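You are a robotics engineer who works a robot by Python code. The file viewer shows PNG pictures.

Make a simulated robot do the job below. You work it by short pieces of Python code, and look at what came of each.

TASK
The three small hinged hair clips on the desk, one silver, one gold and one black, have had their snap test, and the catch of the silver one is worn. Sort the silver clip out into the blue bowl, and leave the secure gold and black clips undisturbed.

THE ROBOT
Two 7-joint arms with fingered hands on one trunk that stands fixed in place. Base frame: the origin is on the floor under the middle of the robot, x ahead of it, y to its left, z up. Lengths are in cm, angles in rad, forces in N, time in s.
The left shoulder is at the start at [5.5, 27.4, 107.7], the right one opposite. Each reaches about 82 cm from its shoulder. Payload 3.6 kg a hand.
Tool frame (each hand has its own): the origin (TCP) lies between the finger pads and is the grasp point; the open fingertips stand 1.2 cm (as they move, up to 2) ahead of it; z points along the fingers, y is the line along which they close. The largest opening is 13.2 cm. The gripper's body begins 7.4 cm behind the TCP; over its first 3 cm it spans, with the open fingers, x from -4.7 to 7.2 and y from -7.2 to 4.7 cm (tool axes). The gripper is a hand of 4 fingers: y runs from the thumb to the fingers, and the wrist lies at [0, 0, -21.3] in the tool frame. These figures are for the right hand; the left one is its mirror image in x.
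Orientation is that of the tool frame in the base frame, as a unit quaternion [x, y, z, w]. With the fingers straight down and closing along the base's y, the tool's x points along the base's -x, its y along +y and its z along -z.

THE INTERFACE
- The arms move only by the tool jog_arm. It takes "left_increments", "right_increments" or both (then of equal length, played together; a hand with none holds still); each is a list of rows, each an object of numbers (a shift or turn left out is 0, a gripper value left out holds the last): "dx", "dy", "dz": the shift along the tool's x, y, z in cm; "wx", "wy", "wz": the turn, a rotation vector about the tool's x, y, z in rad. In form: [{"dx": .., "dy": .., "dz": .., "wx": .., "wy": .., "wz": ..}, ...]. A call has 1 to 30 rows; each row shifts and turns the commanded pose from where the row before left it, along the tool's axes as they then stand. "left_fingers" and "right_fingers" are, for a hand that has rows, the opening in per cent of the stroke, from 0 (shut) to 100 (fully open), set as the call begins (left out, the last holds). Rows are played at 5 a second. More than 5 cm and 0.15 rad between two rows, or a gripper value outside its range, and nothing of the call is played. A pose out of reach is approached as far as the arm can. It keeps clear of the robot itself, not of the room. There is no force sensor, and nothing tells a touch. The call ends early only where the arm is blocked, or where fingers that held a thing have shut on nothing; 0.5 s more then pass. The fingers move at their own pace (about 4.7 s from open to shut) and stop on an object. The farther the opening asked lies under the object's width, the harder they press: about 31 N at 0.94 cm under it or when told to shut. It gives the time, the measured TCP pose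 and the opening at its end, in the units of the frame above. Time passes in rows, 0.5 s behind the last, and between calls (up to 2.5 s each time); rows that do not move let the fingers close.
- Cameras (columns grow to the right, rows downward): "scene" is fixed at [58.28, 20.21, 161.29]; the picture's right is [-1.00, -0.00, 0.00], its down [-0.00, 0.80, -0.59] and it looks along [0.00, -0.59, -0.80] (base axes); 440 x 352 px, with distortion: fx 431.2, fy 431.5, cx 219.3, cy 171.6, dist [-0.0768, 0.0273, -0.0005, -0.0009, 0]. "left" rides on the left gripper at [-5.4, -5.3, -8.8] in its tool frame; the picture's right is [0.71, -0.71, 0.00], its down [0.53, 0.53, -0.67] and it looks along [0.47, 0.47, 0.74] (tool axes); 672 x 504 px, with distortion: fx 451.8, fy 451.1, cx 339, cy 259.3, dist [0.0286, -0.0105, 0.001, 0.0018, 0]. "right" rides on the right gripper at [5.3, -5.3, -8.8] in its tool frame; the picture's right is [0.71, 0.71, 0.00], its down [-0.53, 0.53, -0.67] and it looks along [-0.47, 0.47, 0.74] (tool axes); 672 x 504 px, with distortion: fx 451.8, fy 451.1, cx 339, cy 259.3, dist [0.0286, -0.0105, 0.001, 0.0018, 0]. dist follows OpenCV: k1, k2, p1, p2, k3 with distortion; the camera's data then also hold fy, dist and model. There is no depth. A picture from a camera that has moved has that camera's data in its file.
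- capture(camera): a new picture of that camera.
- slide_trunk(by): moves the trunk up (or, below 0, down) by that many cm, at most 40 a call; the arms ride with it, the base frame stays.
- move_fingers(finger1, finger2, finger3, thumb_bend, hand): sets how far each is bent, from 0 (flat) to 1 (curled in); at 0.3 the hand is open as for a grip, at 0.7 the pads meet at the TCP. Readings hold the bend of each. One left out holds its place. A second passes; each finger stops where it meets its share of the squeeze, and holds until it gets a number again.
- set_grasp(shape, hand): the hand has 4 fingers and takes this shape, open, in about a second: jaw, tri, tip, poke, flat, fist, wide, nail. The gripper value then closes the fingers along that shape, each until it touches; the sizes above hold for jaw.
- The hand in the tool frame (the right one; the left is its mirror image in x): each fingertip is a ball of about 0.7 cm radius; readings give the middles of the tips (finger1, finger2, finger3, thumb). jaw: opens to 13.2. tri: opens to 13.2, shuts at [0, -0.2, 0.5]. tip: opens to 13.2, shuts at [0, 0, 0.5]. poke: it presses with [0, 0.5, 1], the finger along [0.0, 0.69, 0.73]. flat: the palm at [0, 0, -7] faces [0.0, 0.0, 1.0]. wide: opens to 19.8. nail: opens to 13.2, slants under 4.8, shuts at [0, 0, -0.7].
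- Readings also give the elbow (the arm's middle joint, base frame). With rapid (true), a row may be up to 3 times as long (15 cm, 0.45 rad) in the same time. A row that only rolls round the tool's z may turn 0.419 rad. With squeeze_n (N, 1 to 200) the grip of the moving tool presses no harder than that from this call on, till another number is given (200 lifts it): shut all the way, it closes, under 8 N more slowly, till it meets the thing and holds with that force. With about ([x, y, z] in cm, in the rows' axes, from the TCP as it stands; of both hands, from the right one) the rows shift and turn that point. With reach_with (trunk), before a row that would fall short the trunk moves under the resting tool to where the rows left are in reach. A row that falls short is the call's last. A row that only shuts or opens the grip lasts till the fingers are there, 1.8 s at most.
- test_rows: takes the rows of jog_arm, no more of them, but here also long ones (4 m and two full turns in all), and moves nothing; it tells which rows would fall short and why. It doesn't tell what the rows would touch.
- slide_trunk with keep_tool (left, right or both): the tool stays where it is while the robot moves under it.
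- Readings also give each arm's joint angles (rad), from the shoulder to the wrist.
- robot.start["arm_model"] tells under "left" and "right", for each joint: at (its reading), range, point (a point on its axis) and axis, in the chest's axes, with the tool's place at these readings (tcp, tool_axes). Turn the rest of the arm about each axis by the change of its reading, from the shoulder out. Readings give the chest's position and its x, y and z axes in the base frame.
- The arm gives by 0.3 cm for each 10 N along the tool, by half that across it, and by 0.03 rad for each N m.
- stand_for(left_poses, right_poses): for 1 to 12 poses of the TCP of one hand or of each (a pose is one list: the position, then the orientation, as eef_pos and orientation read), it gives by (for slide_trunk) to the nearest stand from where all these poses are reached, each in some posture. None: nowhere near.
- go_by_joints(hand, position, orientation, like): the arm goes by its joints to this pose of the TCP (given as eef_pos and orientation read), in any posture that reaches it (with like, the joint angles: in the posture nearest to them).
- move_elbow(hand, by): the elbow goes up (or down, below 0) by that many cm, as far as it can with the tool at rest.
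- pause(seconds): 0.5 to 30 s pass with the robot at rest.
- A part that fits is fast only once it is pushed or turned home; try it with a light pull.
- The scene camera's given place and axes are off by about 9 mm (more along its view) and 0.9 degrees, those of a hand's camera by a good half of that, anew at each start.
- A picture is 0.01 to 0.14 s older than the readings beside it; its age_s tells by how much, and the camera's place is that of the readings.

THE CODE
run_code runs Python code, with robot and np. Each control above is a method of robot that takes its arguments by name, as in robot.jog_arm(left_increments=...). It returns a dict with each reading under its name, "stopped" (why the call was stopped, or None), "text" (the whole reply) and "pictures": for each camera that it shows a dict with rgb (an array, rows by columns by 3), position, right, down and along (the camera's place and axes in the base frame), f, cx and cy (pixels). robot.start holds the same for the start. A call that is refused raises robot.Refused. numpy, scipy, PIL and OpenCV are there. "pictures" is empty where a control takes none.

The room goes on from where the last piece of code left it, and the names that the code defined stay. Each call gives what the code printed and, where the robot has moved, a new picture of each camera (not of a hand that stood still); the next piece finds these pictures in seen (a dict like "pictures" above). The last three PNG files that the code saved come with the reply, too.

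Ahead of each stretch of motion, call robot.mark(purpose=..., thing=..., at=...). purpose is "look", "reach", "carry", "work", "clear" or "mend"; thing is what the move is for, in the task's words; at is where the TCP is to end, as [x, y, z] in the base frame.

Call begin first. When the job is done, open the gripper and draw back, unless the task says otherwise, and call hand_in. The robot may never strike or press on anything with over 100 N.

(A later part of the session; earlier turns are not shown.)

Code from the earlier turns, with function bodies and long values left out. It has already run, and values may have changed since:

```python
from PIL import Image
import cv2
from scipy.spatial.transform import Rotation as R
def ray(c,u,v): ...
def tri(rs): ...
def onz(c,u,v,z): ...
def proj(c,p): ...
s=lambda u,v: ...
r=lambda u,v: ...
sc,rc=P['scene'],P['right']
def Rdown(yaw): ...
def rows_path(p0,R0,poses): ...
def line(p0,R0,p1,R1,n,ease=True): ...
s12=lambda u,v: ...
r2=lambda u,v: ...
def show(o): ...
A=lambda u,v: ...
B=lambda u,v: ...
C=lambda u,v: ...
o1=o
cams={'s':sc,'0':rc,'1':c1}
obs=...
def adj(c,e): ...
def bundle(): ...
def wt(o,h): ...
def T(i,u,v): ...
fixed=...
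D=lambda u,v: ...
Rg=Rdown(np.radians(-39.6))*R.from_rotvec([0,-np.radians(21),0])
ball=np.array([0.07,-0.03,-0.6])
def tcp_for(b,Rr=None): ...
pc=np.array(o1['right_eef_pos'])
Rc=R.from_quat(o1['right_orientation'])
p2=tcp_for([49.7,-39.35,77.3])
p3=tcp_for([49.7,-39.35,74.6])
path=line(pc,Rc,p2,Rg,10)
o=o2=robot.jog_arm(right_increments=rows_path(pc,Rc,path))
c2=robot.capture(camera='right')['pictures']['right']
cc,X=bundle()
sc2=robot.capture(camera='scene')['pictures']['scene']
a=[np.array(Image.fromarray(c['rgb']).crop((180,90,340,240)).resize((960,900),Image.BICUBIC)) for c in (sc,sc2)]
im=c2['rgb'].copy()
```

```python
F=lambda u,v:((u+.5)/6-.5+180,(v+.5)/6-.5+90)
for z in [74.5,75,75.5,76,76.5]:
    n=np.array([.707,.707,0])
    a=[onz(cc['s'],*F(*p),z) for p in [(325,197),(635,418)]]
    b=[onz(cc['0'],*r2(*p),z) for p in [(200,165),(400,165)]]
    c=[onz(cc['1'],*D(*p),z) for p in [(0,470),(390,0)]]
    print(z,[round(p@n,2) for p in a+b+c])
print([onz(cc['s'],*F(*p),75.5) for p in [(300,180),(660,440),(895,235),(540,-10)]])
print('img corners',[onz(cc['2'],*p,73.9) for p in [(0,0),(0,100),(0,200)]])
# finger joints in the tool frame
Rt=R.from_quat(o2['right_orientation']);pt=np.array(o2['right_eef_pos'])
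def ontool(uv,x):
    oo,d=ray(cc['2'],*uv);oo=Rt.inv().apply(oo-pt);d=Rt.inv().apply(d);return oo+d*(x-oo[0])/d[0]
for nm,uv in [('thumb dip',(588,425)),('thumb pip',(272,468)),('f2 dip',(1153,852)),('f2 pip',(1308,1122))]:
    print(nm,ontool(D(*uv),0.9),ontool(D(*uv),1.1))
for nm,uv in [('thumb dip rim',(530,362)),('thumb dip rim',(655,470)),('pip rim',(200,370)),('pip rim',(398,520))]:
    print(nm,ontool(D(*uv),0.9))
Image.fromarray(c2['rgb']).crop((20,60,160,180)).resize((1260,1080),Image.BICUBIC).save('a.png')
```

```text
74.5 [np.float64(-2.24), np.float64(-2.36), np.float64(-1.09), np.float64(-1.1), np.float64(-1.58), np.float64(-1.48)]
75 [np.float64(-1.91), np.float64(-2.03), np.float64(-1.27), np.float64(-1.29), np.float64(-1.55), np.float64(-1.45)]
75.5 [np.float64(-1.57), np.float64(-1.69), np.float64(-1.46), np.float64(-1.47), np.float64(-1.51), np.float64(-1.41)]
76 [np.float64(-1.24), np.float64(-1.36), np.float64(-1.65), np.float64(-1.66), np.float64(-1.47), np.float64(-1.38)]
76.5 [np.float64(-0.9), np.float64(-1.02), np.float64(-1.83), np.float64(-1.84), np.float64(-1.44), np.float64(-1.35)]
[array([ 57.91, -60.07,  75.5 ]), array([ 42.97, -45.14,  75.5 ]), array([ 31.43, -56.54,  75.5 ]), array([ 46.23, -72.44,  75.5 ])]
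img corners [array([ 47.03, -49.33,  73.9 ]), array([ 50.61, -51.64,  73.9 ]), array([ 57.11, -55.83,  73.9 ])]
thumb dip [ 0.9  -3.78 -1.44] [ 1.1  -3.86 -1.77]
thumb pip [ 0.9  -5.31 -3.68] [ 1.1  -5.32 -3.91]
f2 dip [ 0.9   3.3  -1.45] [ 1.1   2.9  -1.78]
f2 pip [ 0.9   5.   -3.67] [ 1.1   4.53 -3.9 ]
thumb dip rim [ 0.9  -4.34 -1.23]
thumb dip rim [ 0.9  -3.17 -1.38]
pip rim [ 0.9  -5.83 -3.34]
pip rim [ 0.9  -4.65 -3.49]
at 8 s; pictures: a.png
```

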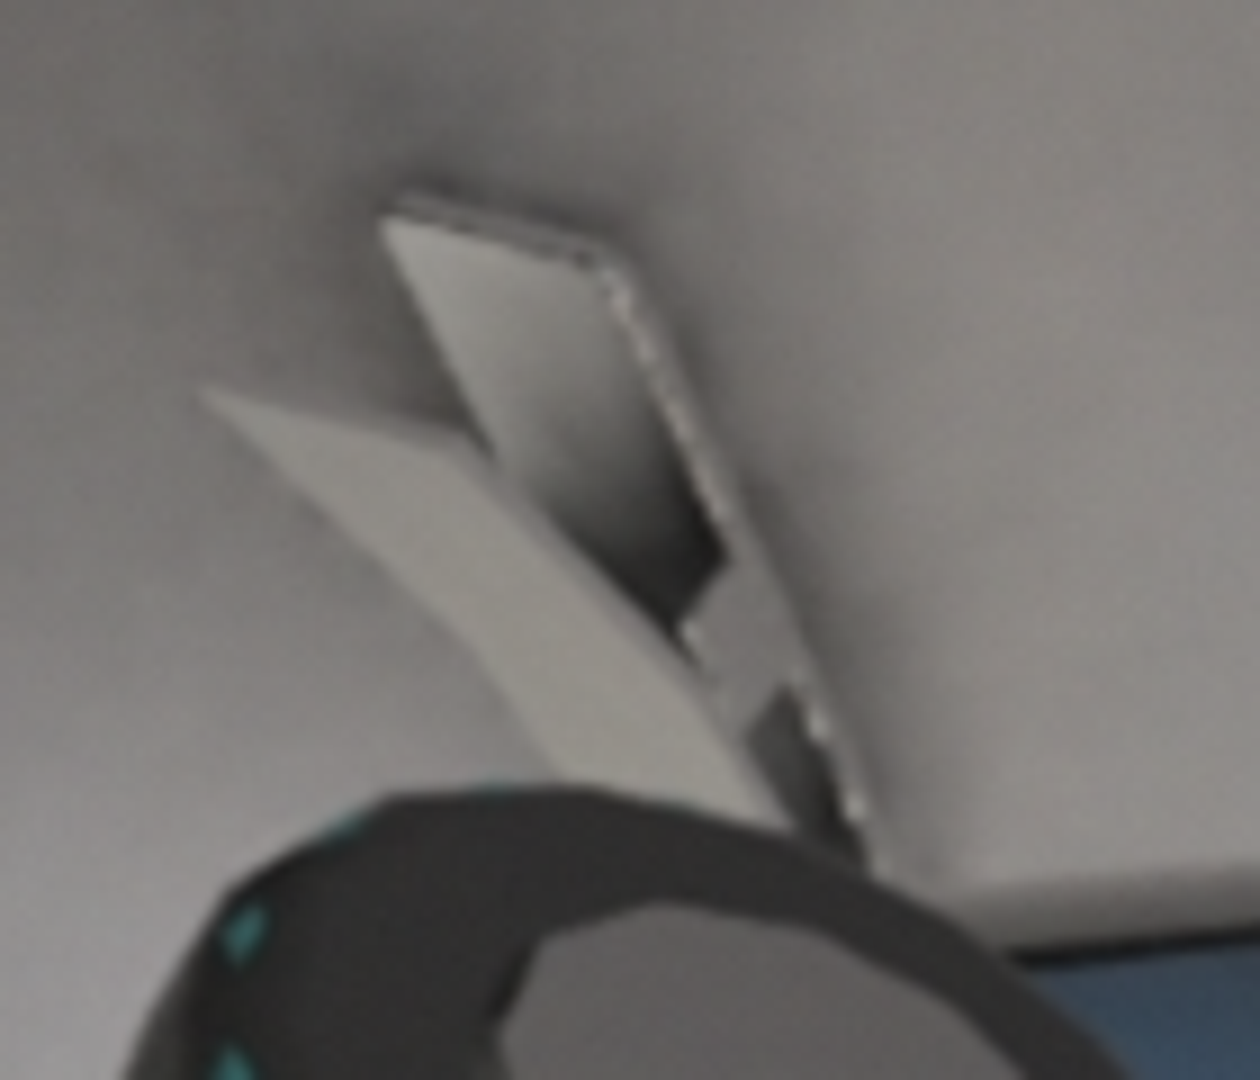

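```python
ZD=74.0
nv=np.array([.7071,.7071]);tv=np.array([.7071,-.7071])
def sdbox(P,c,h,z0,z1,rr):
    q=np.stack([np.abs(P[:,:2]@tv-c[0])-h[0]+rr,np.abs(P[:,:2]@nv-c[1])-h[1]+rr],1)
    d2=np.linalg.norm(np.maximum(q,0),axis=1)+np.minimum(q.max(1),0)-rr
    w=np.stack([d2,np.abs(P[:,2]-(z0+z1)/2)-(z1-z0)/2],1)
    return np.linalg.norm(np.maximum(w,0),axis=1)+np.minimum(w.max(1),0)
prof=np.array([[0,.3],[1.9,.3],[3.1,.8],[3.85,1.8],[4.3,3.05]])
prof=np.concatenate([np.linspace(prof[i],prof[i+1],8) for i in range(4)])
def sd(P):
    rr=np.linalg.norm(P[:,:2]-[59.6,-44.1],axis=1)
    return {'desk':sdbox(P,(57.8+30,20),(30,45),ZD-3,ZD,0.1),
     'scale':sdbox(P,((62.3+83.4)/2,-1.48-8.3),(10.6,8.3),ZD,75.8,1.3),
     'bowl':np.min(np.hypot(rr[:,None]-prof[:,0],P[:,2:3]-ZD-prof[:,1]),1)-.2,
     'tray':sdbox(P,(64.4,16.5),(2.4,4.3),ZD,75.2,.4),
     'bottle':sdbox(P,(72.9,22.5),(1.6,1.6),ZD,86,1.6)}
def seg(pts,rs,n=6):
    return [np.r_[a+(b-a)*t,ra+(rb-ra)*t] for a,b,ra,rb in zip(np.array(pts[:-1],float),np.array(pts[1:],float),rs[:-1],rs[1:]) for t in np.linspace(0,1,n)]
def hand(shape,op):
    h=op/2+.7;H={}
    for nm,sg in(('f1',1),('f3',-1)): H[nm]=np.array(seg([[9.6*sg,0,-.85],[8.3*sg,0,-2.4],[3.3*sg,0,-8.3]],[.75,1,1.1]))
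    for nm,sg in(('f2',1),('th',-1)):
        pts=[[0,h*sg,-.6],[0,(h+1.8)*sg,-1.5],[0,(h+3.4)*sg,-3.7],[0,3.3*sg,-8.3]] if shape=='nail' else [[0,h*sg,.5],[0,(h+1)*sg,-1.2],[0,(h+2)*sg,-3.6],[0,3.3*sg,-8.3]]
        H[nm]=np.array(seg(pts,[.7,1,1.05,1.1]))
    H['cam']=np.array([[5.8,-5.8,-9.6,2.5]])
    return H
def clear(p,Rr,H,skip=()):
    out=[]
    for nm,a in H.items():
        for k,d in sd(p+Rr.apply(a[:,:3])).items():
            if (nm,k) not in skip: out.append((round(float((d-a[:,3]).min()),2),nm,k))
    return sorted(out)
sk=[('f2','desk'),('th','desk')]
for shape,bz in(('tip',.5),('nail',-.6)):
  for yaw in (-5,-10,-15,-20,-25):
    for lean in ((0,4) if shape=='tip' else (0,)):
        Rr=Rdown(np.radians(yaw))*R.from_rotvec([0,np.radians(lean),0])
        print(shape,yaw,lean,clear(np.array([50.9,-48.5,ZD+.72])-Rr.apply([0,0,bz]),Rr,hand(shape,1.9),sk)[:4])
pc=np.array(o2['right_eef_pos']);Rc=R.from_quat(o2['right_orientation'])
R3=Rdown(np.radians(-15))*R.from_rotvec([0,np.radians(3),0]);p3=np.array([50.8,-47.3,80.5])
path=line(pc,Rc,p3,R3,10)
path=[(np.r_[p[:2],pc[2]+(p3[2]-pc[2])*np.sin((i+1)/10*np.pi/2)],Rr) for i,(p,Rr) in enumerate(path)]
for p,Rr in path: print(p,clear(p,Rr,hand('nail',2.3))[:2])
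print(clear(p3,R3,hand('tip',13.2))[:3])
print(robot.test_rows(right_increments=rows_path(pc,Rc,path))['text'])
```

```text
tip -5 0 [(-0.48, 'f1', 'scale'), (-0.26, 'f3', 'bowl'), (0.3, 'th', 'scale'), (1.32, 'f1', 'desk')]
tip -5 4 [(-0.35, 'f3', 'bowl'), (0.19, 'f1', 'scale'), (0.37, 'th', 'scale'), (0.65, 'f3', 'desk')]
tip -10 0 [(-0.48, 'f1', 'scale'), (0.18, 'th', 'scale'), (0.46, 'f3', 'bowl'), (1.32, 'f1', 'desk')]
tip -10 4 [(0.19, 'f1', 'scale'), (0.24, 'th', 'scale'), (0.38, 'f3', 'bowl'), (0.65, 'f3', 'desk')]
tip -15 0 [(-0.36, 'f1', 'scale'), (0.08, 'th', 'scale'), (1.15, 'f3', 'bowl'), (1.32, 'f1', 'desk')]
tip -15 4 [(0.12, 'th', 'scale'), (0.2, 'f1', 'scale'), (0.65, 'f3', 'desk'), (1.11, 'f3', 'bowl')]
tip -20 0 [(-0.03, 'f1', 'scale'), (-0.01, 'th', 'scale'), (1.32, 'f1', 'desk'), (1.32, 'f3', 'desk')]
tip -20 4 [(0.03, 'th', 'scale'), (0.37, 'f1', 'scale'), (0.65, 'f3', 'desk'), (1.84, 'f3', 'bowl')]
tip -25 0 [(-0.07, 'th', 'scale'), (0.45, 'f1', 'scale'), (1.32, 'f1', 'desk'), (1.32, 'f3', 'desk')]
tip -25 4 [(-0.05, 'th', 'scale'), (0.65, 'f3', 'desk'), (0.77, 'f1', 'scale'), (1.87, 'f2', 'bowl')]
nail -5 0 [(-1.43, 'f1', 'scale'), (-0.62, 'th', 'scale'), (-0.23, 'f3', 'bowl'), (0.22, 'f1', 'desk')]
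nail -10 0 [(-1.18, 'f1', 'scale'), (-0.74, 'th', 'scale'), (0.22, 'f1', 'desk'), (0.22, 'f3', 'desk')]
nail -15 0 [(-1.02, 'f1', 'scale'), (-0.81, 'th', 'scale'), (0.22, 'f1', 'desk'), (0.22, 'f3', 'desk')]
nail -20 0 [(-0.95, 'th', 'scale'), (-0.71, 'f1', 'scale'), (0.22, 'f1', 'desk'), (0.22, 'f3', 'desk')]
nail -25 0 [(-1.06, 'th', 'scale'), (-0.11, 'f1', 'scale'), (0.22, 'f1', 'desk'), (0.22, 'f3', 'desk')]
[ 50.14 -40.1   77.29] [(2.53, 'f1', 'desk'), (2.79, 'f2', 'tray')]
[ 50.21 -40.78  77.87] [(2.54, 'f1', 'desk'), (3.51, 'f2', 'tray')]
[ 50.28 -41.59  78.42] [(2.74, 'f1', 'desk'), (3.9, 'f3', 'bowl')]
[ 50.36 -42.5   78.93] [(3.25, 'f1', 'desk'), (3.88, 'f3', 'bowl')]
[ 50.45 -43.45  79.38] [(3.77, 'f3', 'bowl'), (4.0, 'f1', 'desk')]
[ 50.54 -44.41  79.77] [(3.63, 'f3', 'bowl'), (4.4, 'f2', 'bowl')]
[ 50.62 -45.32  80.08] [(3.48, 'f3', 'bowl'), (4.51, 'f2', 'bowl')]
[ 50.69 -46.13  80.31] [(3.34, 'f3', 'bowl'), (4.64, 'f2', 'bowl')]
[ 50.76 -46.81  80.45] [(3.22, 'f3', 'bowl'), (4.75, 'f2', 'bowl')]
[ 50.8 -47.3  80.5] [(3.1, 'f3', 'bowl'), (4.81, 'f2', 'bowl')]
[(3.1, 'f3', 'bowl'), (3.5, 'th', 'scale'), (3.78, 'f2', 'bowl')]
every row is in reach
right fingertips at the last pose, as now bent (base frame): [[41.5, -44.8, 81.8], [51.2, -45.5, 81.2], [60.0, -49.7, 80.9], [50.3, -49.1, 81.1]]
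at 8 s; pictures: scene
```

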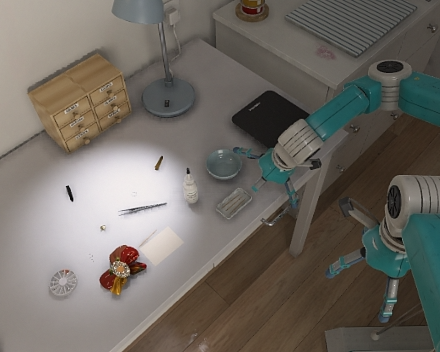

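```python
robot.mark(purpose="mend",thing="silver hair clip",at=p3.tolist())
o=o3=robot.jog_arm(right_increments=rows_path(pc,Rc,path))
show(o);print(p3,R3.as_quat())
c3=robot.capture(camera='right')['pictures']['right']
Image.fromarray(c3['rgb']).resize((1680,1260),Image.BICUBIC).save('b.png')
```

```text
{'stopped': None, 'time': 10.4, 'right_eef_pos': [50.73, -47.2, 80.41], 'right_orientation': [0.129, 0.991, 0.005, -0.025], 'right_opening': 2.27, 'right_shape': 'nail', 'right_bend': [0.06, 0.69, 0.06, 0.56], 'right_fingertips': [[9.58, 0.07, -0.93], [0.05, 1.76, -0.65], [-9.6, -0.05, -0.79], [0.1, -1.83, -0.55]], 'right_joint angles': [0.892, 1.15, -0.623, 1.351, -1.787, 1.723, 2.117], 'right_elbow': [23.27, -52.71, 99.33], "right joints allow a turn about the tool's z of": [0.873, -5.061], 'chest position': [1.65, -0.05, 105.1]}
[ 50.8 -47.3  80.5] [ 0.13  0.99  0.   -0.03]
at 10 s; pictures: scene, right, b.png
```

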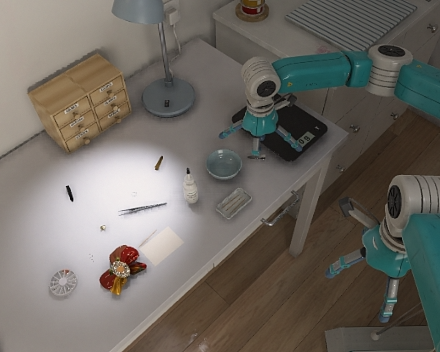

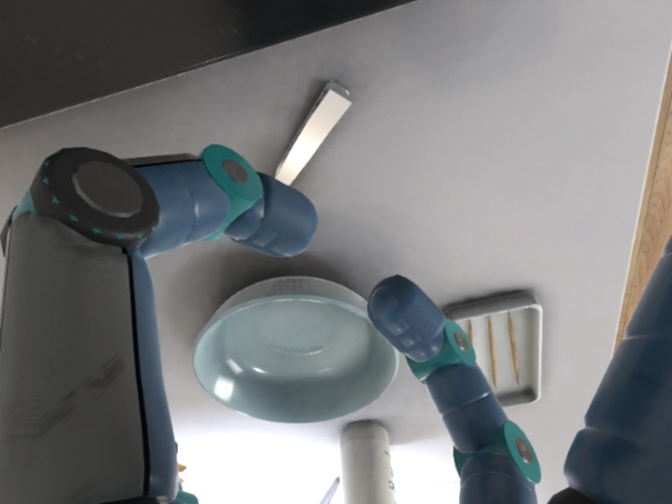

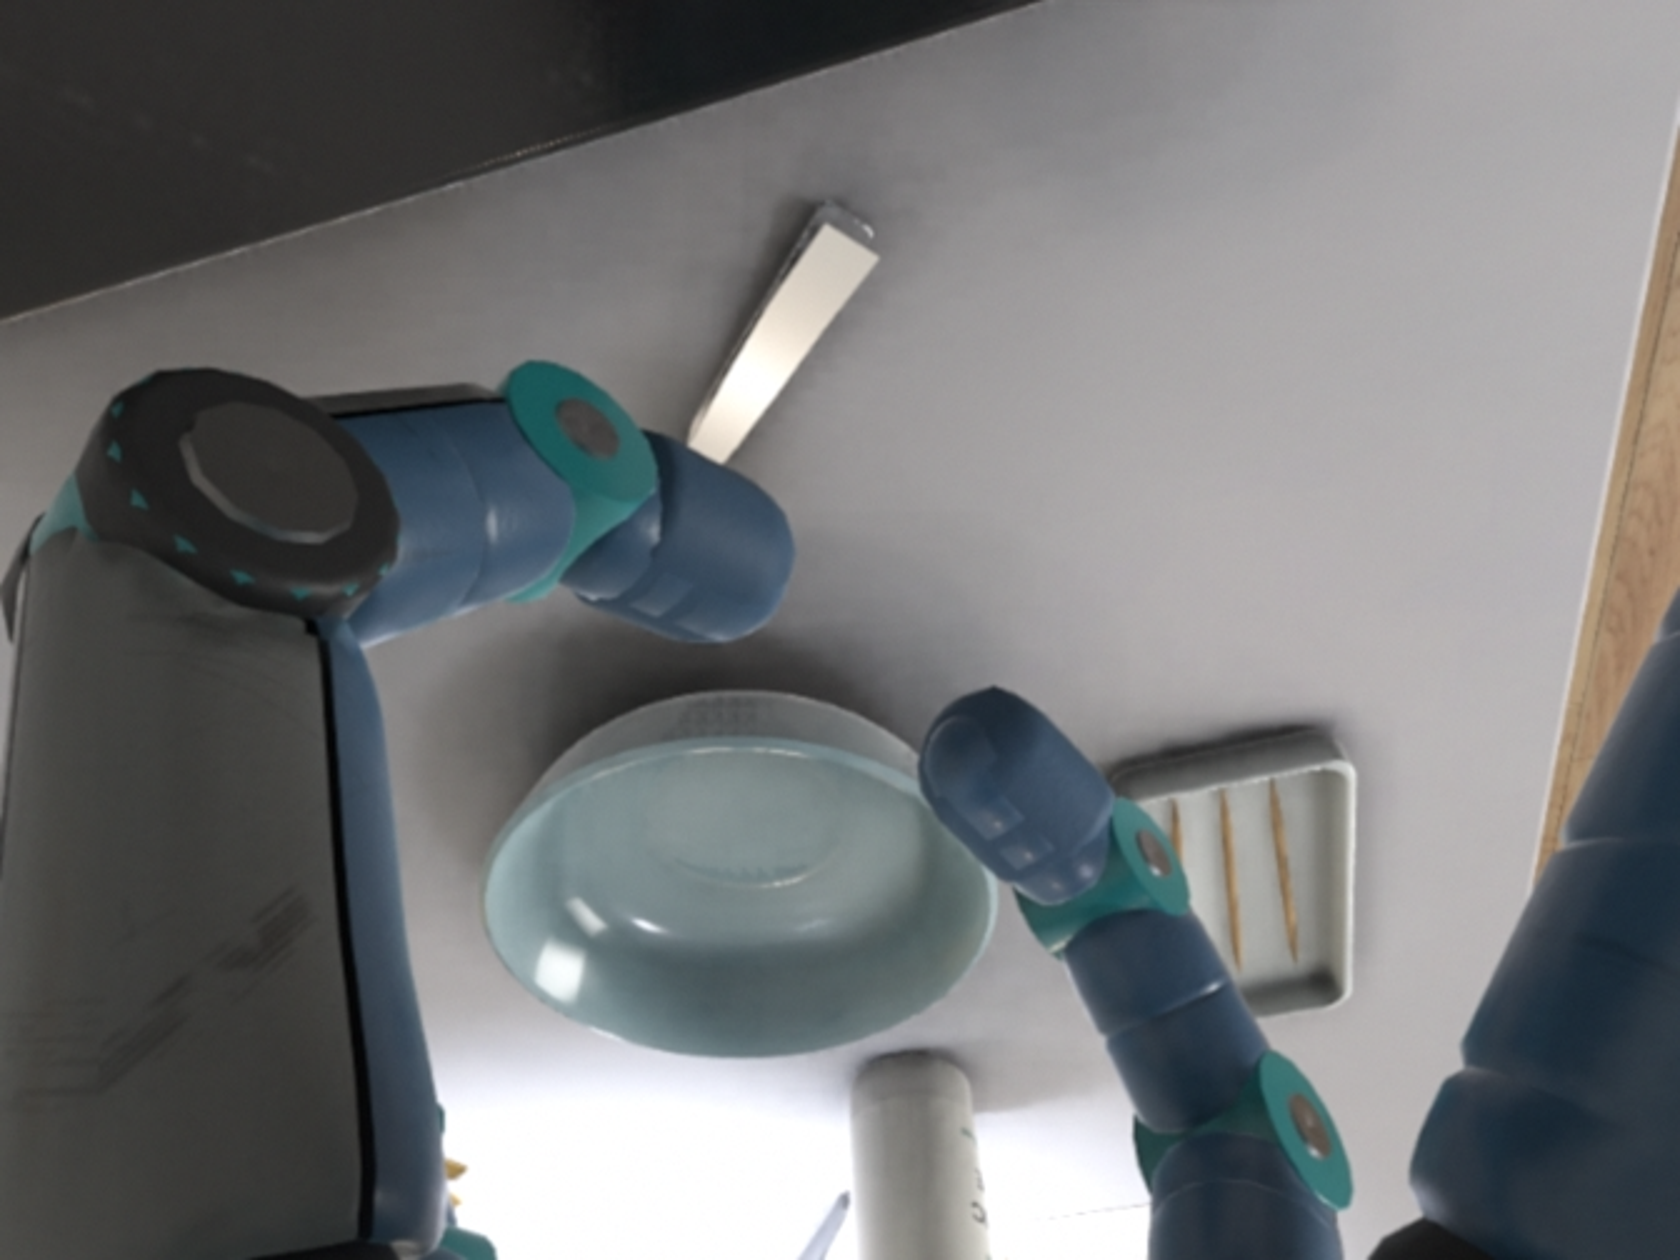

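```python
E=lambda u,v:((u+.5)/9-.5+20,(v+.5)/9-.5+60)
cams['3']=c3
obs['nTopA']={'2':E(195,388),'3':D(826,221)}
obs['nTopB']={'2':E(452,447),'3':D(880,257)}
obs['nLowA']={'2':E(378,217),'3':D(826,201)}
obs['nLowB']={'2':E(603,268),'3':D(874,233)}
obs['p2b']['3']=D(1241,972);obs['p3b']['3']=D(1297,963);obs['p2a']['3']=D(1223,789)
cc,X=bundle()
for z in (74.4,74.6):
  a=onz(cc['3'],*D(707,452),z);e=(X['nTopA']+X['nTopB']+X['nLowA']+X['nLowB'])/4;d=a-e;print(a,e,np.degrees(np.arctan2(d[1],d[0])))
for z in (75.3,75.7,76.1): print(z,[round(onz(cc['3'],*D(*p),z)[:2]@nv,2) for p in[(0,322),(460,184),(1050,0)]])
Image.fromarray(c3['rgb']).crop((255,70,375,195)).resize((1200,1250),Image.BICUBIC).save('a.png')
```

```text
cost 13.651919612484694 scene [-0.44  0.12 -0.36] [-0.14 -0.94  0.31] hand [-0.22 -0.05  0.05] [ 0.11 -0.08  0.13]
tip [ 51.73 -41.12  74.19] raw [ 50.11 -40.79  76.32] sd [0.14 0.07 0.22]
endA [ 47.92 -38.47  74.82] raw [ 48.07 -38.13  74.53] sd [0.16 0.07 0.34]
endB [ 48.45 -37.85  74.81] raw [ 48.63 -37.5   74.51] sd [0.18 0.08 0.37]
low [ 48.32 -38.14  73.68] raw [ 48.49 -37.79  73.37] sd [0.17 0.08 0.36]
p1a [ 55.81 -36.81  74.17] raw [ 54.19 -36.69  75.92] sd [0.16 0.08 0.21]
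p2a [ 55.02 -36.18  74.33] raw [ 53.89 -36.27  75.46] sd [0.1  0.08 0.12]
p3a [ 54.48 -35.47  74.17] raw [ 52.93 -35.45  75.92] sd [0.15 0.09 0.21]
bottle [ 67.39 -35.62  85.  ] raw [ 65.36 -35.6   86.  ] sd [0.39 0.15 0.22]
paperA [ 68.37 -23.92  74.35] raw [ 66.58 -24.25  75.62] sd [0.2  0.14 0.2 ]
paperB [ 74.5  -18.18  74.23] raw [ 72.61 -18.61  75.36] sd [0.22 0.16 0.22]
ring [ 81.3  -36.99  74.29] raw [ 78.76 -36.64  75.66] sd [0.27 0.14 0.22]
heart [ 87.42 -27.49  74.51] raw [ 85.09 -27.67  75.26] sd [0.26 0.16 0.22]
goldtip [ 75.42 -48.59  74.38] raw [ 72.82 -47.56  76.14] sd [0.28 0.15 0.22]
blackend [ 96.13 -34.93  74.39] raw [ 93.25 -34.59  75.57] sd [0.34 0.19 0.26]
p2b [ 59.47 -31.66  74.43] raw [ 59.45 -31.36  74.5 ] sd [0.12 0.1  0.12]
p3b [ 58.59 -30.77  74.42] raw [ 58.56 -30.47  74.49] sd [0.12 0.1  0.12]
goldend [ 76.87 -44.33  75.11] raw [ 77.36 -44.09  75.05] sd [0.31 0.12 0.18]
goldlow [ 76.5  -44.28  74.28] raw [ 77.   -44.04  74.2 ] sd [0.31 0.12 0.19]
trayC [ 58.59 -29.54  75.02] raw [ 58.7  -29.18  74.96] sd [0.15 0.11 0.13]
nTopA [ 48.99 -48.53  75.09] raw [ 48.92 -48.29  75.15] sd [0.08 0.07 0.09]
nTopB [ 49.03 -47.72  75.07] raw [ 48.96 -47.47  75.13] sd [0.08 0.07 0.09]
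nLowA [ 49.02 -48.49  74.21] raw [ 48.95 -48.25  74.28] sd [0.08 0.07 0.09]
nLowB [ 49.04 -47.75  74.21] raw [ 48.97 -47.5   74.27] sd [0.08 0.07 0.09]
[ 53.03 -48.28  74.4 ] [ 49.02 -48.12  74.65] -2.3086951567667593
[ 52.92 -48.32  74.6 ] [ 49.02 -48.12  74.65] -2.9595691667011805
75.3 [np.float64(-1.32), np.float64(-1.35), np.float64(-1.39)]
75.7 [np.float64(-1.42), np.float64(-1.44), np.float64(-1.48)]
76.1 [np.float64(-1.51), np.float64(-1.53), np.float64(-1.57)]
at 10 s; pictures: a.png
```

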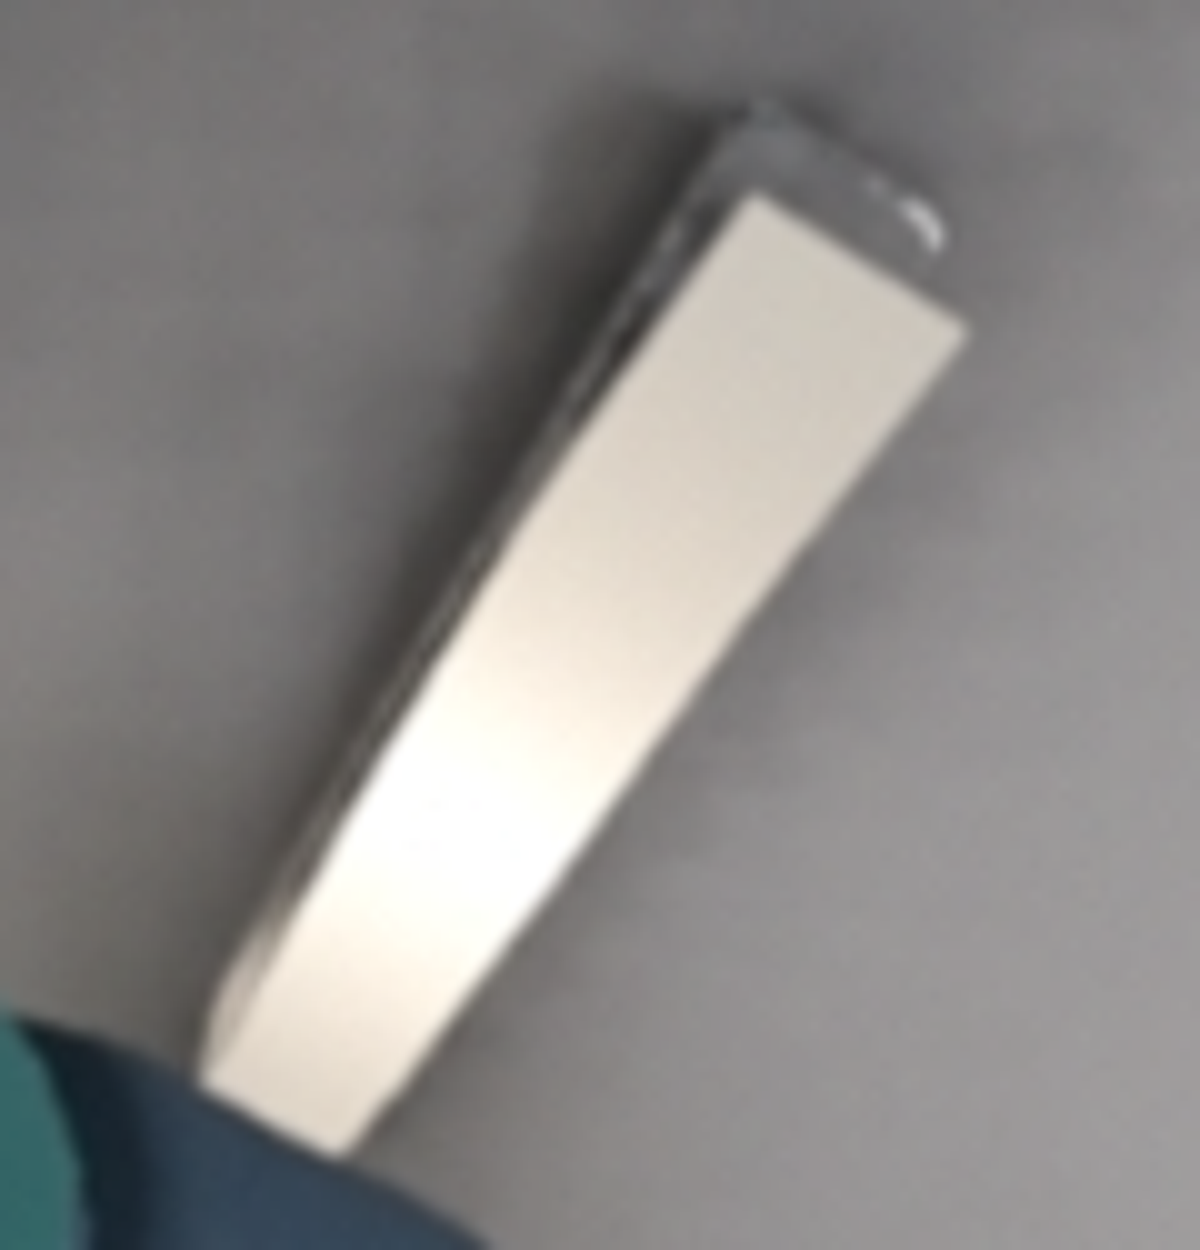

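```python
ZD=74.12
R4=Rdown(np.radians(-15))*R.from_rotvec([0,np.radians(4.5),0]);p4=np.array([50.75,-48.15,77.4])
robot.mark(purpose="reach",thing="silver hair clip",at=p4.tolist())
o=robot.set_grasp(shape="tip",hand="right");show(o)
pc=np.array(o['right_eef_pos']);Rc=R.from_quat(o['right_orientation'])
o=o4=robot.jog_arm(right_increments=rows_path(pc,Rc,line(pc,Rc,p4,R4,18)),right_fingers=15)
show(o);print(p4,R4.as_quat(),wt(o,'right'))
c4=robot.capture(camera='right')['pictures']['right']
Image.fromarray(c4['rgb']).resize((1680,1260),Image.BICUBIC).save('b.png')
```

```text
{'stopped': None, 'time': 11.3, 'right_eef_pos': [50.7, -47.2, 80.43], 'right_orientation': [0.129, 0.991, 0.004, -0.025], 'right_opening': 13.05, 'right_shape': 'tip', 'right_bend': [0.06, 0.31, 0.06, 0.31], 'right_fingertips': [[9.58, 0.07, -0.93], [0.0, 7.08, 0.51], [-9.6, -0.05, -0.79], [-0.01, -7.24, 0.57]], 'right_joint angles': [0.892, 1.152, -0.623, 1.353, -1.789, 1.723, 2.119], 'right_elbow': [23.27, -52.71, 99.33], 'chest position': [1.64, -0.06, 105.1]}
{'stopped': None, 'time': 15.4, 'right_eef_pos': [50.7, -48.18, 77.39], 'right_orientation': [0.128, 0.991, 0.002, -0.04], 'right_opening': 1.99, 'right_shape': 'tip', 'right_bend': [0.06, 0.64, 0.06, 0.64], 'right_fingertips': [[9.59, -0.02, -1.02], [-0.05, 1.75, 0.51], [-9.63, -0.02, -1.04], [-0.1, -1.79, 0.5]], 'right_joint angles': [0.88, 1.114, -0.654, 1.264, -1.812, 1.688, 2.059], 'right_elbow': [23.83, -52.31, 98.72], "right joints allow a turn about the tool's z of": [0.873, -5.061], 'chest position': [1.66, -0.05, 105.1]}
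[ 50.75 -48.15  77.4 ] [ 0.13  0.99  0.01 -0.04] [array([ 41.53, -45.78,  79.17]), array([ 51.15, -46.49,  76.87]), array([ 60.06, -50.66,  77.66]), array([ 50.3 , -49.93,  76.89])]
at 15 s; pictures: scene, right, b.png
```

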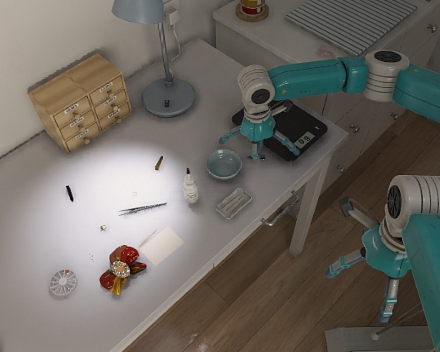

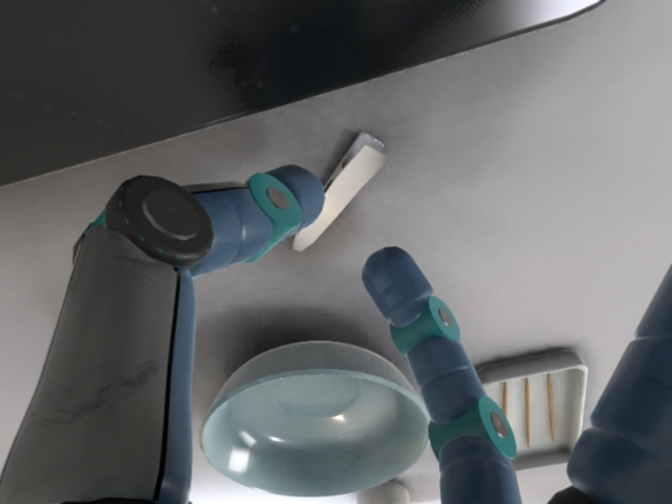

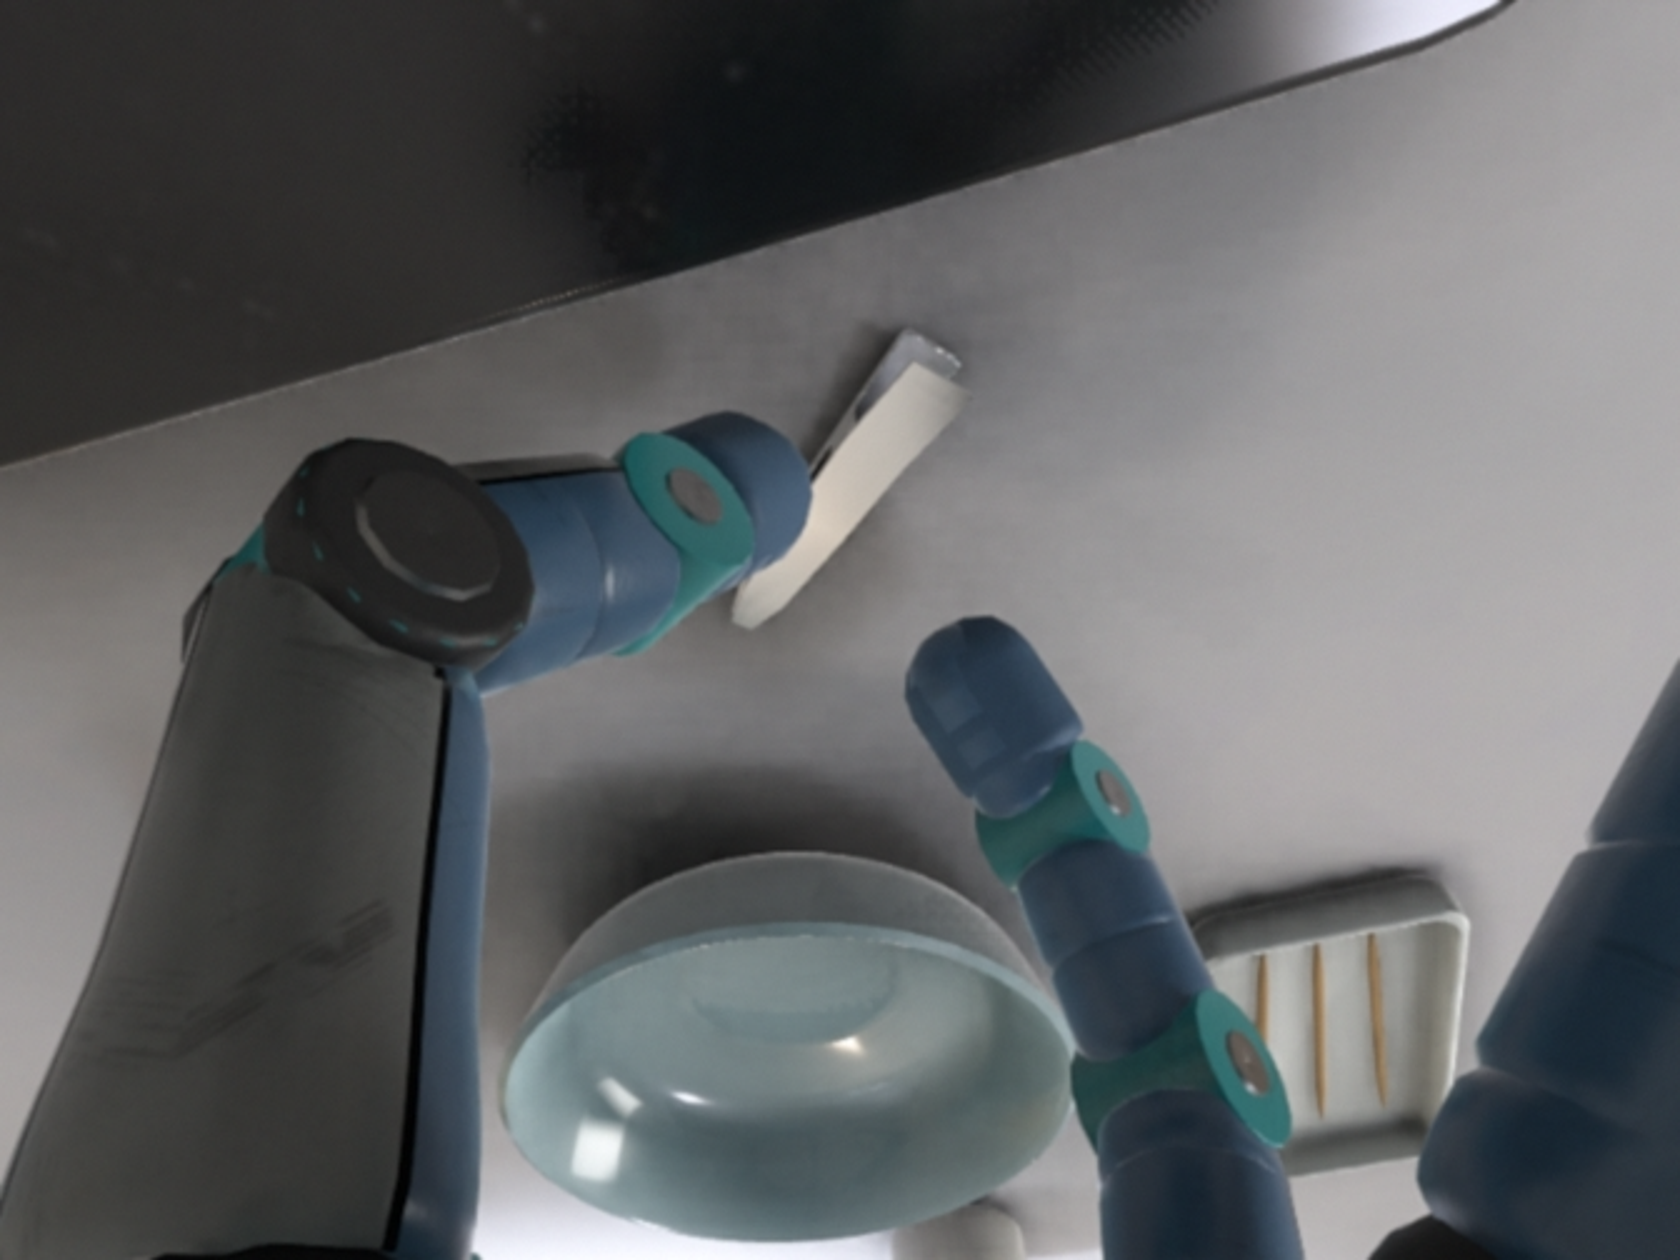

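```python
cams['4']=c4
obs['nTopA']['4']=D(913,361);obs['nTopB']['4']=D(972,394);obs['nLowA']['4']=D(909,330);obs['nLowB']['4']=D(962,362)
obs['p2b']['4']=D(1323,1121);obs['p3b']['4']=D(1385,1107)
t4=wt(o4,'right')
print([proj(cc['3'],t) for t in wt(o3,'right')][1::2])
fixed+= [('4',t4[3],D(733,490)),('4',t4[1],D(975,685))]
cc,X=bundle()
print([proj(cc['4'],t)*2.5 for t in t4][1::2])
print('tip',onz(cc['4'],*D(741,625),74.35))
Rt=R.from_quat(o4['right_orientation']);pt=np.array(o4['right_eef_pos'])
def ontool(uv,x):
    oo,d=ray(cc['4'],*uv);oo=Rt.inv().apply(oo-pt);d=Rt.inv().apply(d);return oo+d*(x-oo[0])/d[0]
for nm,uv in [('thumb dip',(694,494)),('thumb pip',(430,533)),('f2 dip',(1112,793)),('f2 pip',(1247,1063))]:
    print(nm,ontool(D(*uv),0.75),ontool(D(*uv),.9))
for z in (75.3,75.7,76.1): print(z,[round(onz(cc['4'],*D(*p),z)[:2]@nv,2) for p in[(0,469),(660,279),(1420,45)]])
print('corner',onz(cc['4'],*D(1420,45),75.7),onz(cc['4'],*D(1512,0),75.7))
print(clear(np.array([50.75,-48.1,75.35]),R4,hand('tip',2.0),sk)[:4])
```

```text
[array([396.16, 300.4 ]), array([293.72, 218.77])]
cost 18.2711121887349 scene [-0.45  0.1  -0.4 ] [-0.16 -0.93  0.31] hand [-0.21 -0.1   0.  ] [ 0.07 -0.05  0.16]
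tip [ 51.7  -41.1   74.16] raw [ 50.11 -40.79  76.32] sd [0.13 0.07 0.21]
endA [ 47.88 -38.45  74.79] raw [ 48.07 -38.13  74.53] sd [0.16 0.07 0.34]
endB [ 48.42 -37.83  74.78] raw [ 48.63 -37.5   74.51] sd [0.18 0.08 0.36]
low [ 48.28 -38.12  73.66] raw [ 48.49 -37.79  73.37] sd [0.17 0.07 0.36]
p1a [ 55.79 -36.78  74.14] raw [ 54.19 -36.69  75.92] sd [0.16 0.08 0.21]
p2a [ 54.99 -36.16  74.29] raw [ 53.89 -36.27  75.46] sd [0.09 0.08 0.1 ]
p3a [ 54.45 -35.44  74.14] raw [ 52.93 -35.45  75.92] sd [0.15 0.08 0.21]
bottle [ 67.37 -35.61  85.  ] raw [ 65.36 -35.6   86.  ] sd [0.39 0.14 0.22]
paperA [ 68.35 -23.88  74.35] raw [ 66.58 -24.25  75.62] sd [0.19 0.13 0.19]
paperB [ 74.48 -18.14  74.23] raw [ 72.61 -18.61  75.36] sd [0.21 0.16 0.21]
ring [ 81.29 -36.97  74.28] raw [ 78.76 -36.64  75.66] sd [0.26 0.13 0.21]
heart [ 87.43 -27.45  74.5 ] raw [ 85.09 -27.67  75.26] sd [0.25 0.15 0.21]
goldtip [ 75.41 -48.58  74.37] raw [ 72.82 -47.56  76.14] sd [0.27 0.14 0.22]
blackend [ 96.12 -34.9   74.4 ] raw [ 93.25 -34.59  75.57] sd [0.33 0.18 0.25]
p2b [ 59.5  -31.6   74.37] raw [ 59.48 -31.35  74.46] sd [0.1  0.09 0.1 ]
p3b [ 58.6  -30.72  74.36] raw [ 58.58 -30.46  74.45] sd [0.1  0.09 0.1 ]
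goldend [ 76.91 -44.33  75.07] raw [ 77.36 -44.09  75.05] sd [0.31 0.11 0.17]
goldlow [ 76.55 -44.28  74.23] raw [ 77.   -44.04  74.2 ] sd [0.31 0.11 0.18]
trayC [ 58.6  -29.49  74.97] raw [ 58.7  -29.18  74.96] sd [0.14 0.1  0.12]
nTopA [ 48.93 -48.53  75.06] raw [ 48.93 -48.3   75.14] sd [0.06 0.05 0.08]
nTopB [ 48.97 -47.72  75.03] raw [ 48.96 -47.49  75.11] sd [0.06 0.05 0.08]
nLowA [ 48.95 -48.48  74.18] raw [ 48.94 -48.26  74.27] sd [0.06 0.05 0.08]
nLowB [ 48.97 -47.73  74.18] raw [ 48.97 -47.5   74.26] sd [0.06 0.05 0.08]
[array([977.04, 673.45]), array([734.6 , 490.37])]
tip [ 53.48 -48.33  74.35]
thumb dip [ 0.75 -2.76 -1.46] [ 0.9  -2.85 -1.71]
thumb pip [ 0.75 -4.4  -3.55] [ 0.9  -4.44 -3.73]
f2 dip [ 0.75  2.66 -1.17] [ 0.9   2.38 -1.43]
f2 pip [ 0.75  3.96 -3.57] [ 0.9   3.63 -3.75]
75.3 [np.float64(-1.37), np.float64(-1.37), np.float64(-1.46)]
75.7 [np.float64(-1.5), np.float64(-1.5), np.float64(-1.58)]
76.1 [np.float64(-1.63), np.float64(-1.63), np.float64(-1.71)]
corner [ 44.15 -46.38  75.7 ] [ 43.52 -45.96  75.7 ]
[(0.3, 'th', 'scale'), (0.54, 'f1', 'scale'), (0.57, 'f3', 'desk'), (0.73, 'f3', 'bowl')]
at 15 s; pictures: none, as the robot has not moved
```

```python
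p5=np.array([50.68,-48.13,75.3])
robot.mark(purpose="reach",thing="silver hair clip",at=p5.tolist())
pc=np.array(o4['right_eef_pos']);Rc=R.from_quat(o4['right_orientation'])
o=o5=robot.jog_arm(right_increments=rows_path(pc,Rc,line(pc,Rc,p5,Rc,5)))
show(o);print(wt(o,'right'))
c5=robot.capture(camera='right')['pictures']['right']
Image.fromarray(c5['rgb']).crop((200,100,500,350)).resize((1200,1000),Image.BICUBIC).save('a.png')
o=o6=robot.jog_arm(right_increments=[{'dz':0.0}]*3,right_fingers=0,squeeze_n=5)
show(o);print(wt(o,'right'))
c6=robot.capture(camera='right')['pictures']['right']
Image.fromarray(c6['rgb']).crop((200,100,500,350)).resize((1200,1000),Image.BICUBIC).save('b.png')
```

```text
{'stopped': None, 'time': 16.6, 'right_eef_pos': [50.67, -48.17, 75.37], 'right_orientation': [0.128, 0.991, 0.002, -0.04], 'right_opening': 1.99, 'right_shape': 'tip', 'right_bend': [0.06, 0.64, 0.06, 0.64], 'right_fingertips': [[9.59, -0.02, -1.02], [-0.05, 1.75, 0.51], [-9.63, -0.02, -1.04], [-0.1, -1.79, 0.5]], 'right_joint angles': [0.853, 1.098, -0.667, 1.255, -1.826, 1.649, 2.054], 'right_elbow': [23.49, -52.26, 97.47], "right joints allow a turn about the tool's z of": [1.047, -5.061], 'chest position': [1.64, -0.06, 105.1]}
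[array([ 41.5 , -45.77,  77.15]), array([ 51.12, -46.48,  74.85]), array([ 60.03, -50.65,  75.64]), array([ 50.27, -49.92,  74.87])]
{'stopped': None, 'time': 18.5, 'right_eef_pos': [50.62, -48.15, 75.52], 'right_orientation': [0.128, 0.991, 0.003, -0.041], 'right_opening': 0.12, 'right_shape': 'tip', 'right_bend': [0.18, 0.7, 0.2, 0.7], 'right_fingertips': [[8.52, 0.03, -0.06], [0.03, 0.63, 0.39], [-8.1, -0.04, 0.0], [-0.07, -0.41, 0.42]], 'right_joint angles': [0.855, 1.1, -0.665, 1.255, -1.826, 1.653, 2.054], 'right_elbow': [23.49, -52.26, 97.47], "right joints allow a turn about the tool's z of": [1.047, -5.061], 'chest position': [1.62, -0.04, 105.1]}
[array([ 42.42, -45.96,  76.28]), array([ 50.72, -47.53,  75.13]), array([ 58.42, -50.24,  74.86]), array([ 50.55, -48.56,  75.1 ])]
at 19 s; pictures: scene, right, a.png, b.png
```

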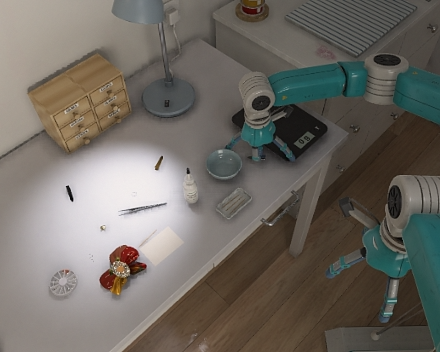

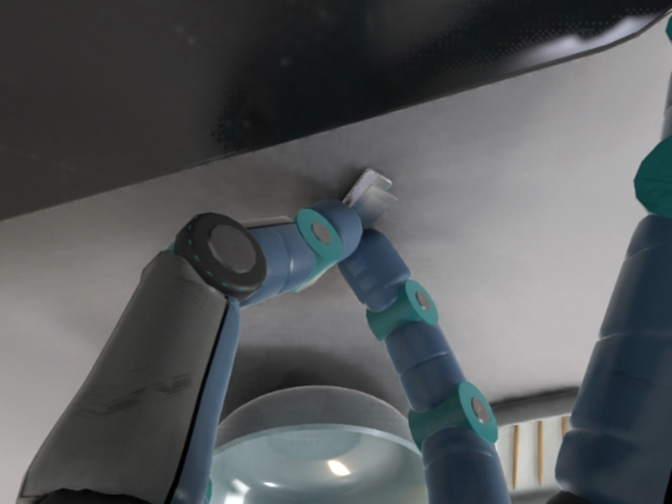

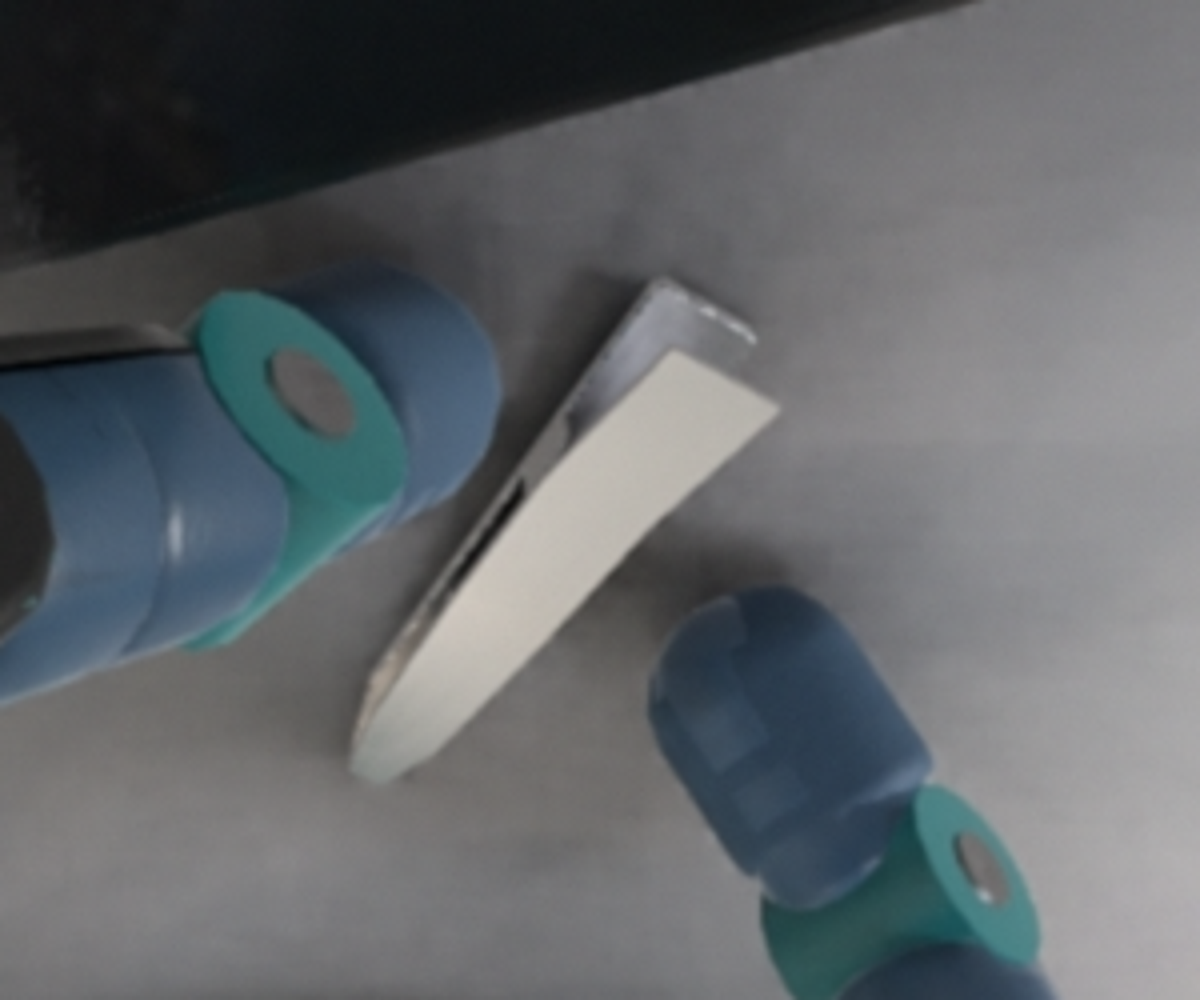

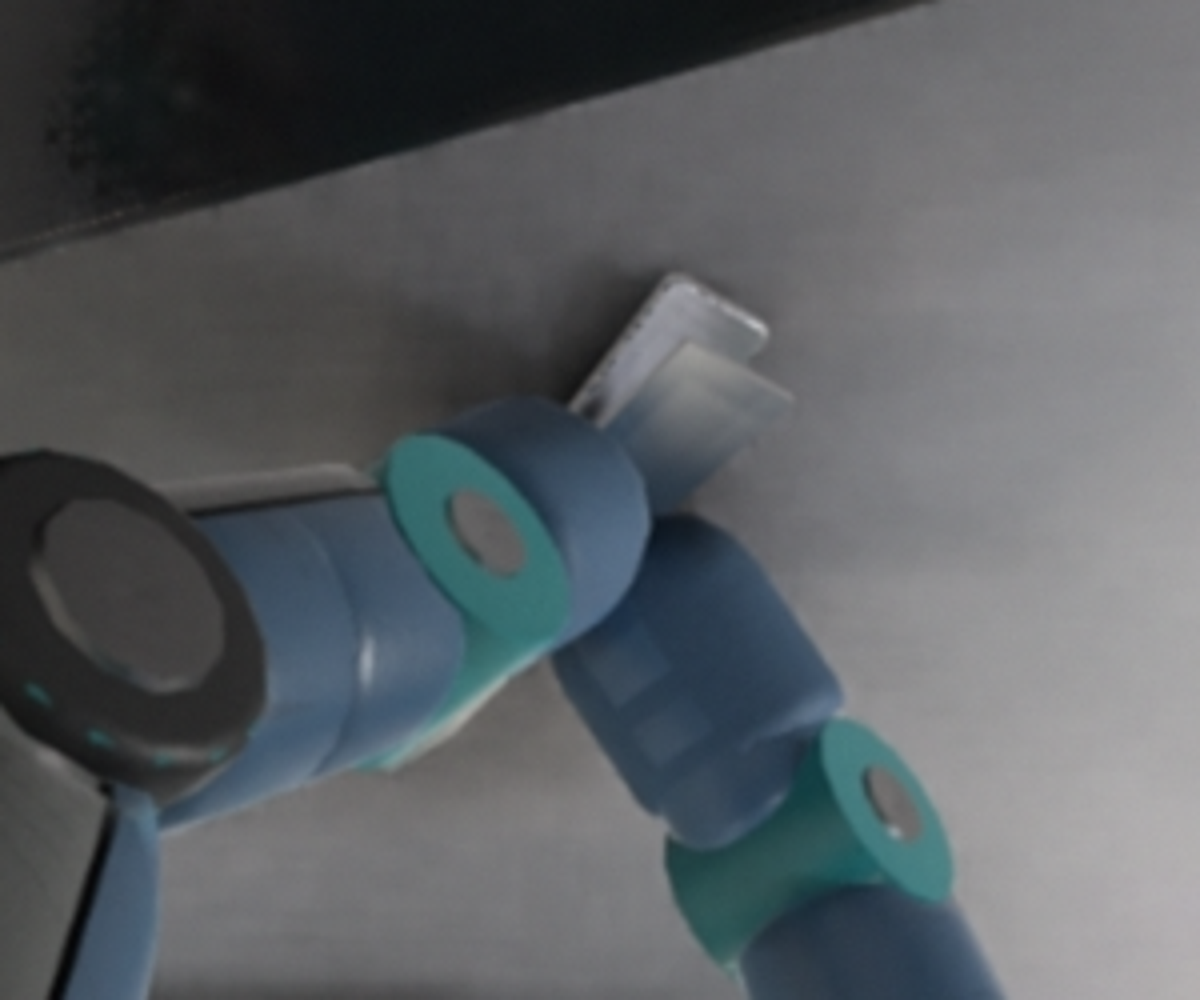

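```python
o=o7=robot.pause(seconds=0.5);show(o);print(wt(o,'right'))
u=np.array([np.cos(np.radians(-2.6)),np.sin(np.radians(-2.6)),0]);v=np.array([-u[1],u[0],0]);e0=np.array([48.955,-48.115,74.08])
def onside(c,uv,off):
    oo,d=ray(c,*uv);p=oo+d*((e0+v*off-oo)@v)/(d@v);return np.array([(p-e0)@u,p[2]-e0[2]])
print('near edge',[onside(cc['2'],E(*p),.4) for p in [(452,447),(560,545),(660,650),(745,760),(790,825)]])
print('far edge',[onside(cc['2'],E(*p),-.41) for p in [(195,388),(330,515),(470,645),(560,775)]])
print('lug',[onside(cc['2'],E(*p),.38) for p in [(725,560),(680,620),(745,740),(790,690),(875,870)]])
Image.fromarray(seen['scene']['rgb']).crop((180,70,340,220)).resize((1120,1050),Image.BICUBIC).point(lambda x:min(255,int(x*1.6))).save('a.png')
Image.fromarray(c2['rgb']).crop((205,370,285,420)).resize((1200,750),Image.BICUBIC).save('b.png')
```

```text
{'stopped': None, 'time': 19.0, 'right_eef_pos': [50.62, -48.15, 75.52], 'right_orientation': [0.129, 0.991, 0.004, -0.042], 'right_opening': 0.12, 'right_shape': 'tip', 'right_bend': [0.19, 0.7, 0.23, 0.7], 'right_fingertips': [[8.38, 0.02, -0.08], [0.03, 0.63, 0.39], [-8.08, 0.06, 0.16], [-0.07, -0.41, 0.42]], 'right_joint angles': [0.859, 1.096, -0.667, 1.25, -1.824, 1.656, 2.053], 'right_elbow': [23.72, -52.1, 97.68], 'chest position': [1.61, -0.04, 105.1]}
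[array([ 42.56, -45.99,  76.31]), array([ 50.72, -47.53,  75.13]), array([ 58.4 , -50.15,  74.68]), array([ 50.55, -48.56,  75.1 ])]
near edge [array([-0.02,  0.96]), array([0.52, 0.76]), array([1.11, 0.58]), array([1.72, 0.45]), array([2.08, 0.4 ])]
far edge [array([0.  , 0.98]), array([0.65, 0.78]), array([1.4 , 0.54]), array([2.07, 0.46])]
lug [array([1.11, 0.14]), array([1.12, 0.43]), array([1.68, 0.4 ]), array([1.71, 0.12]), array([2.59, 0.1 ])]
at 19 s; pictures: scene, a.png, b.png
```

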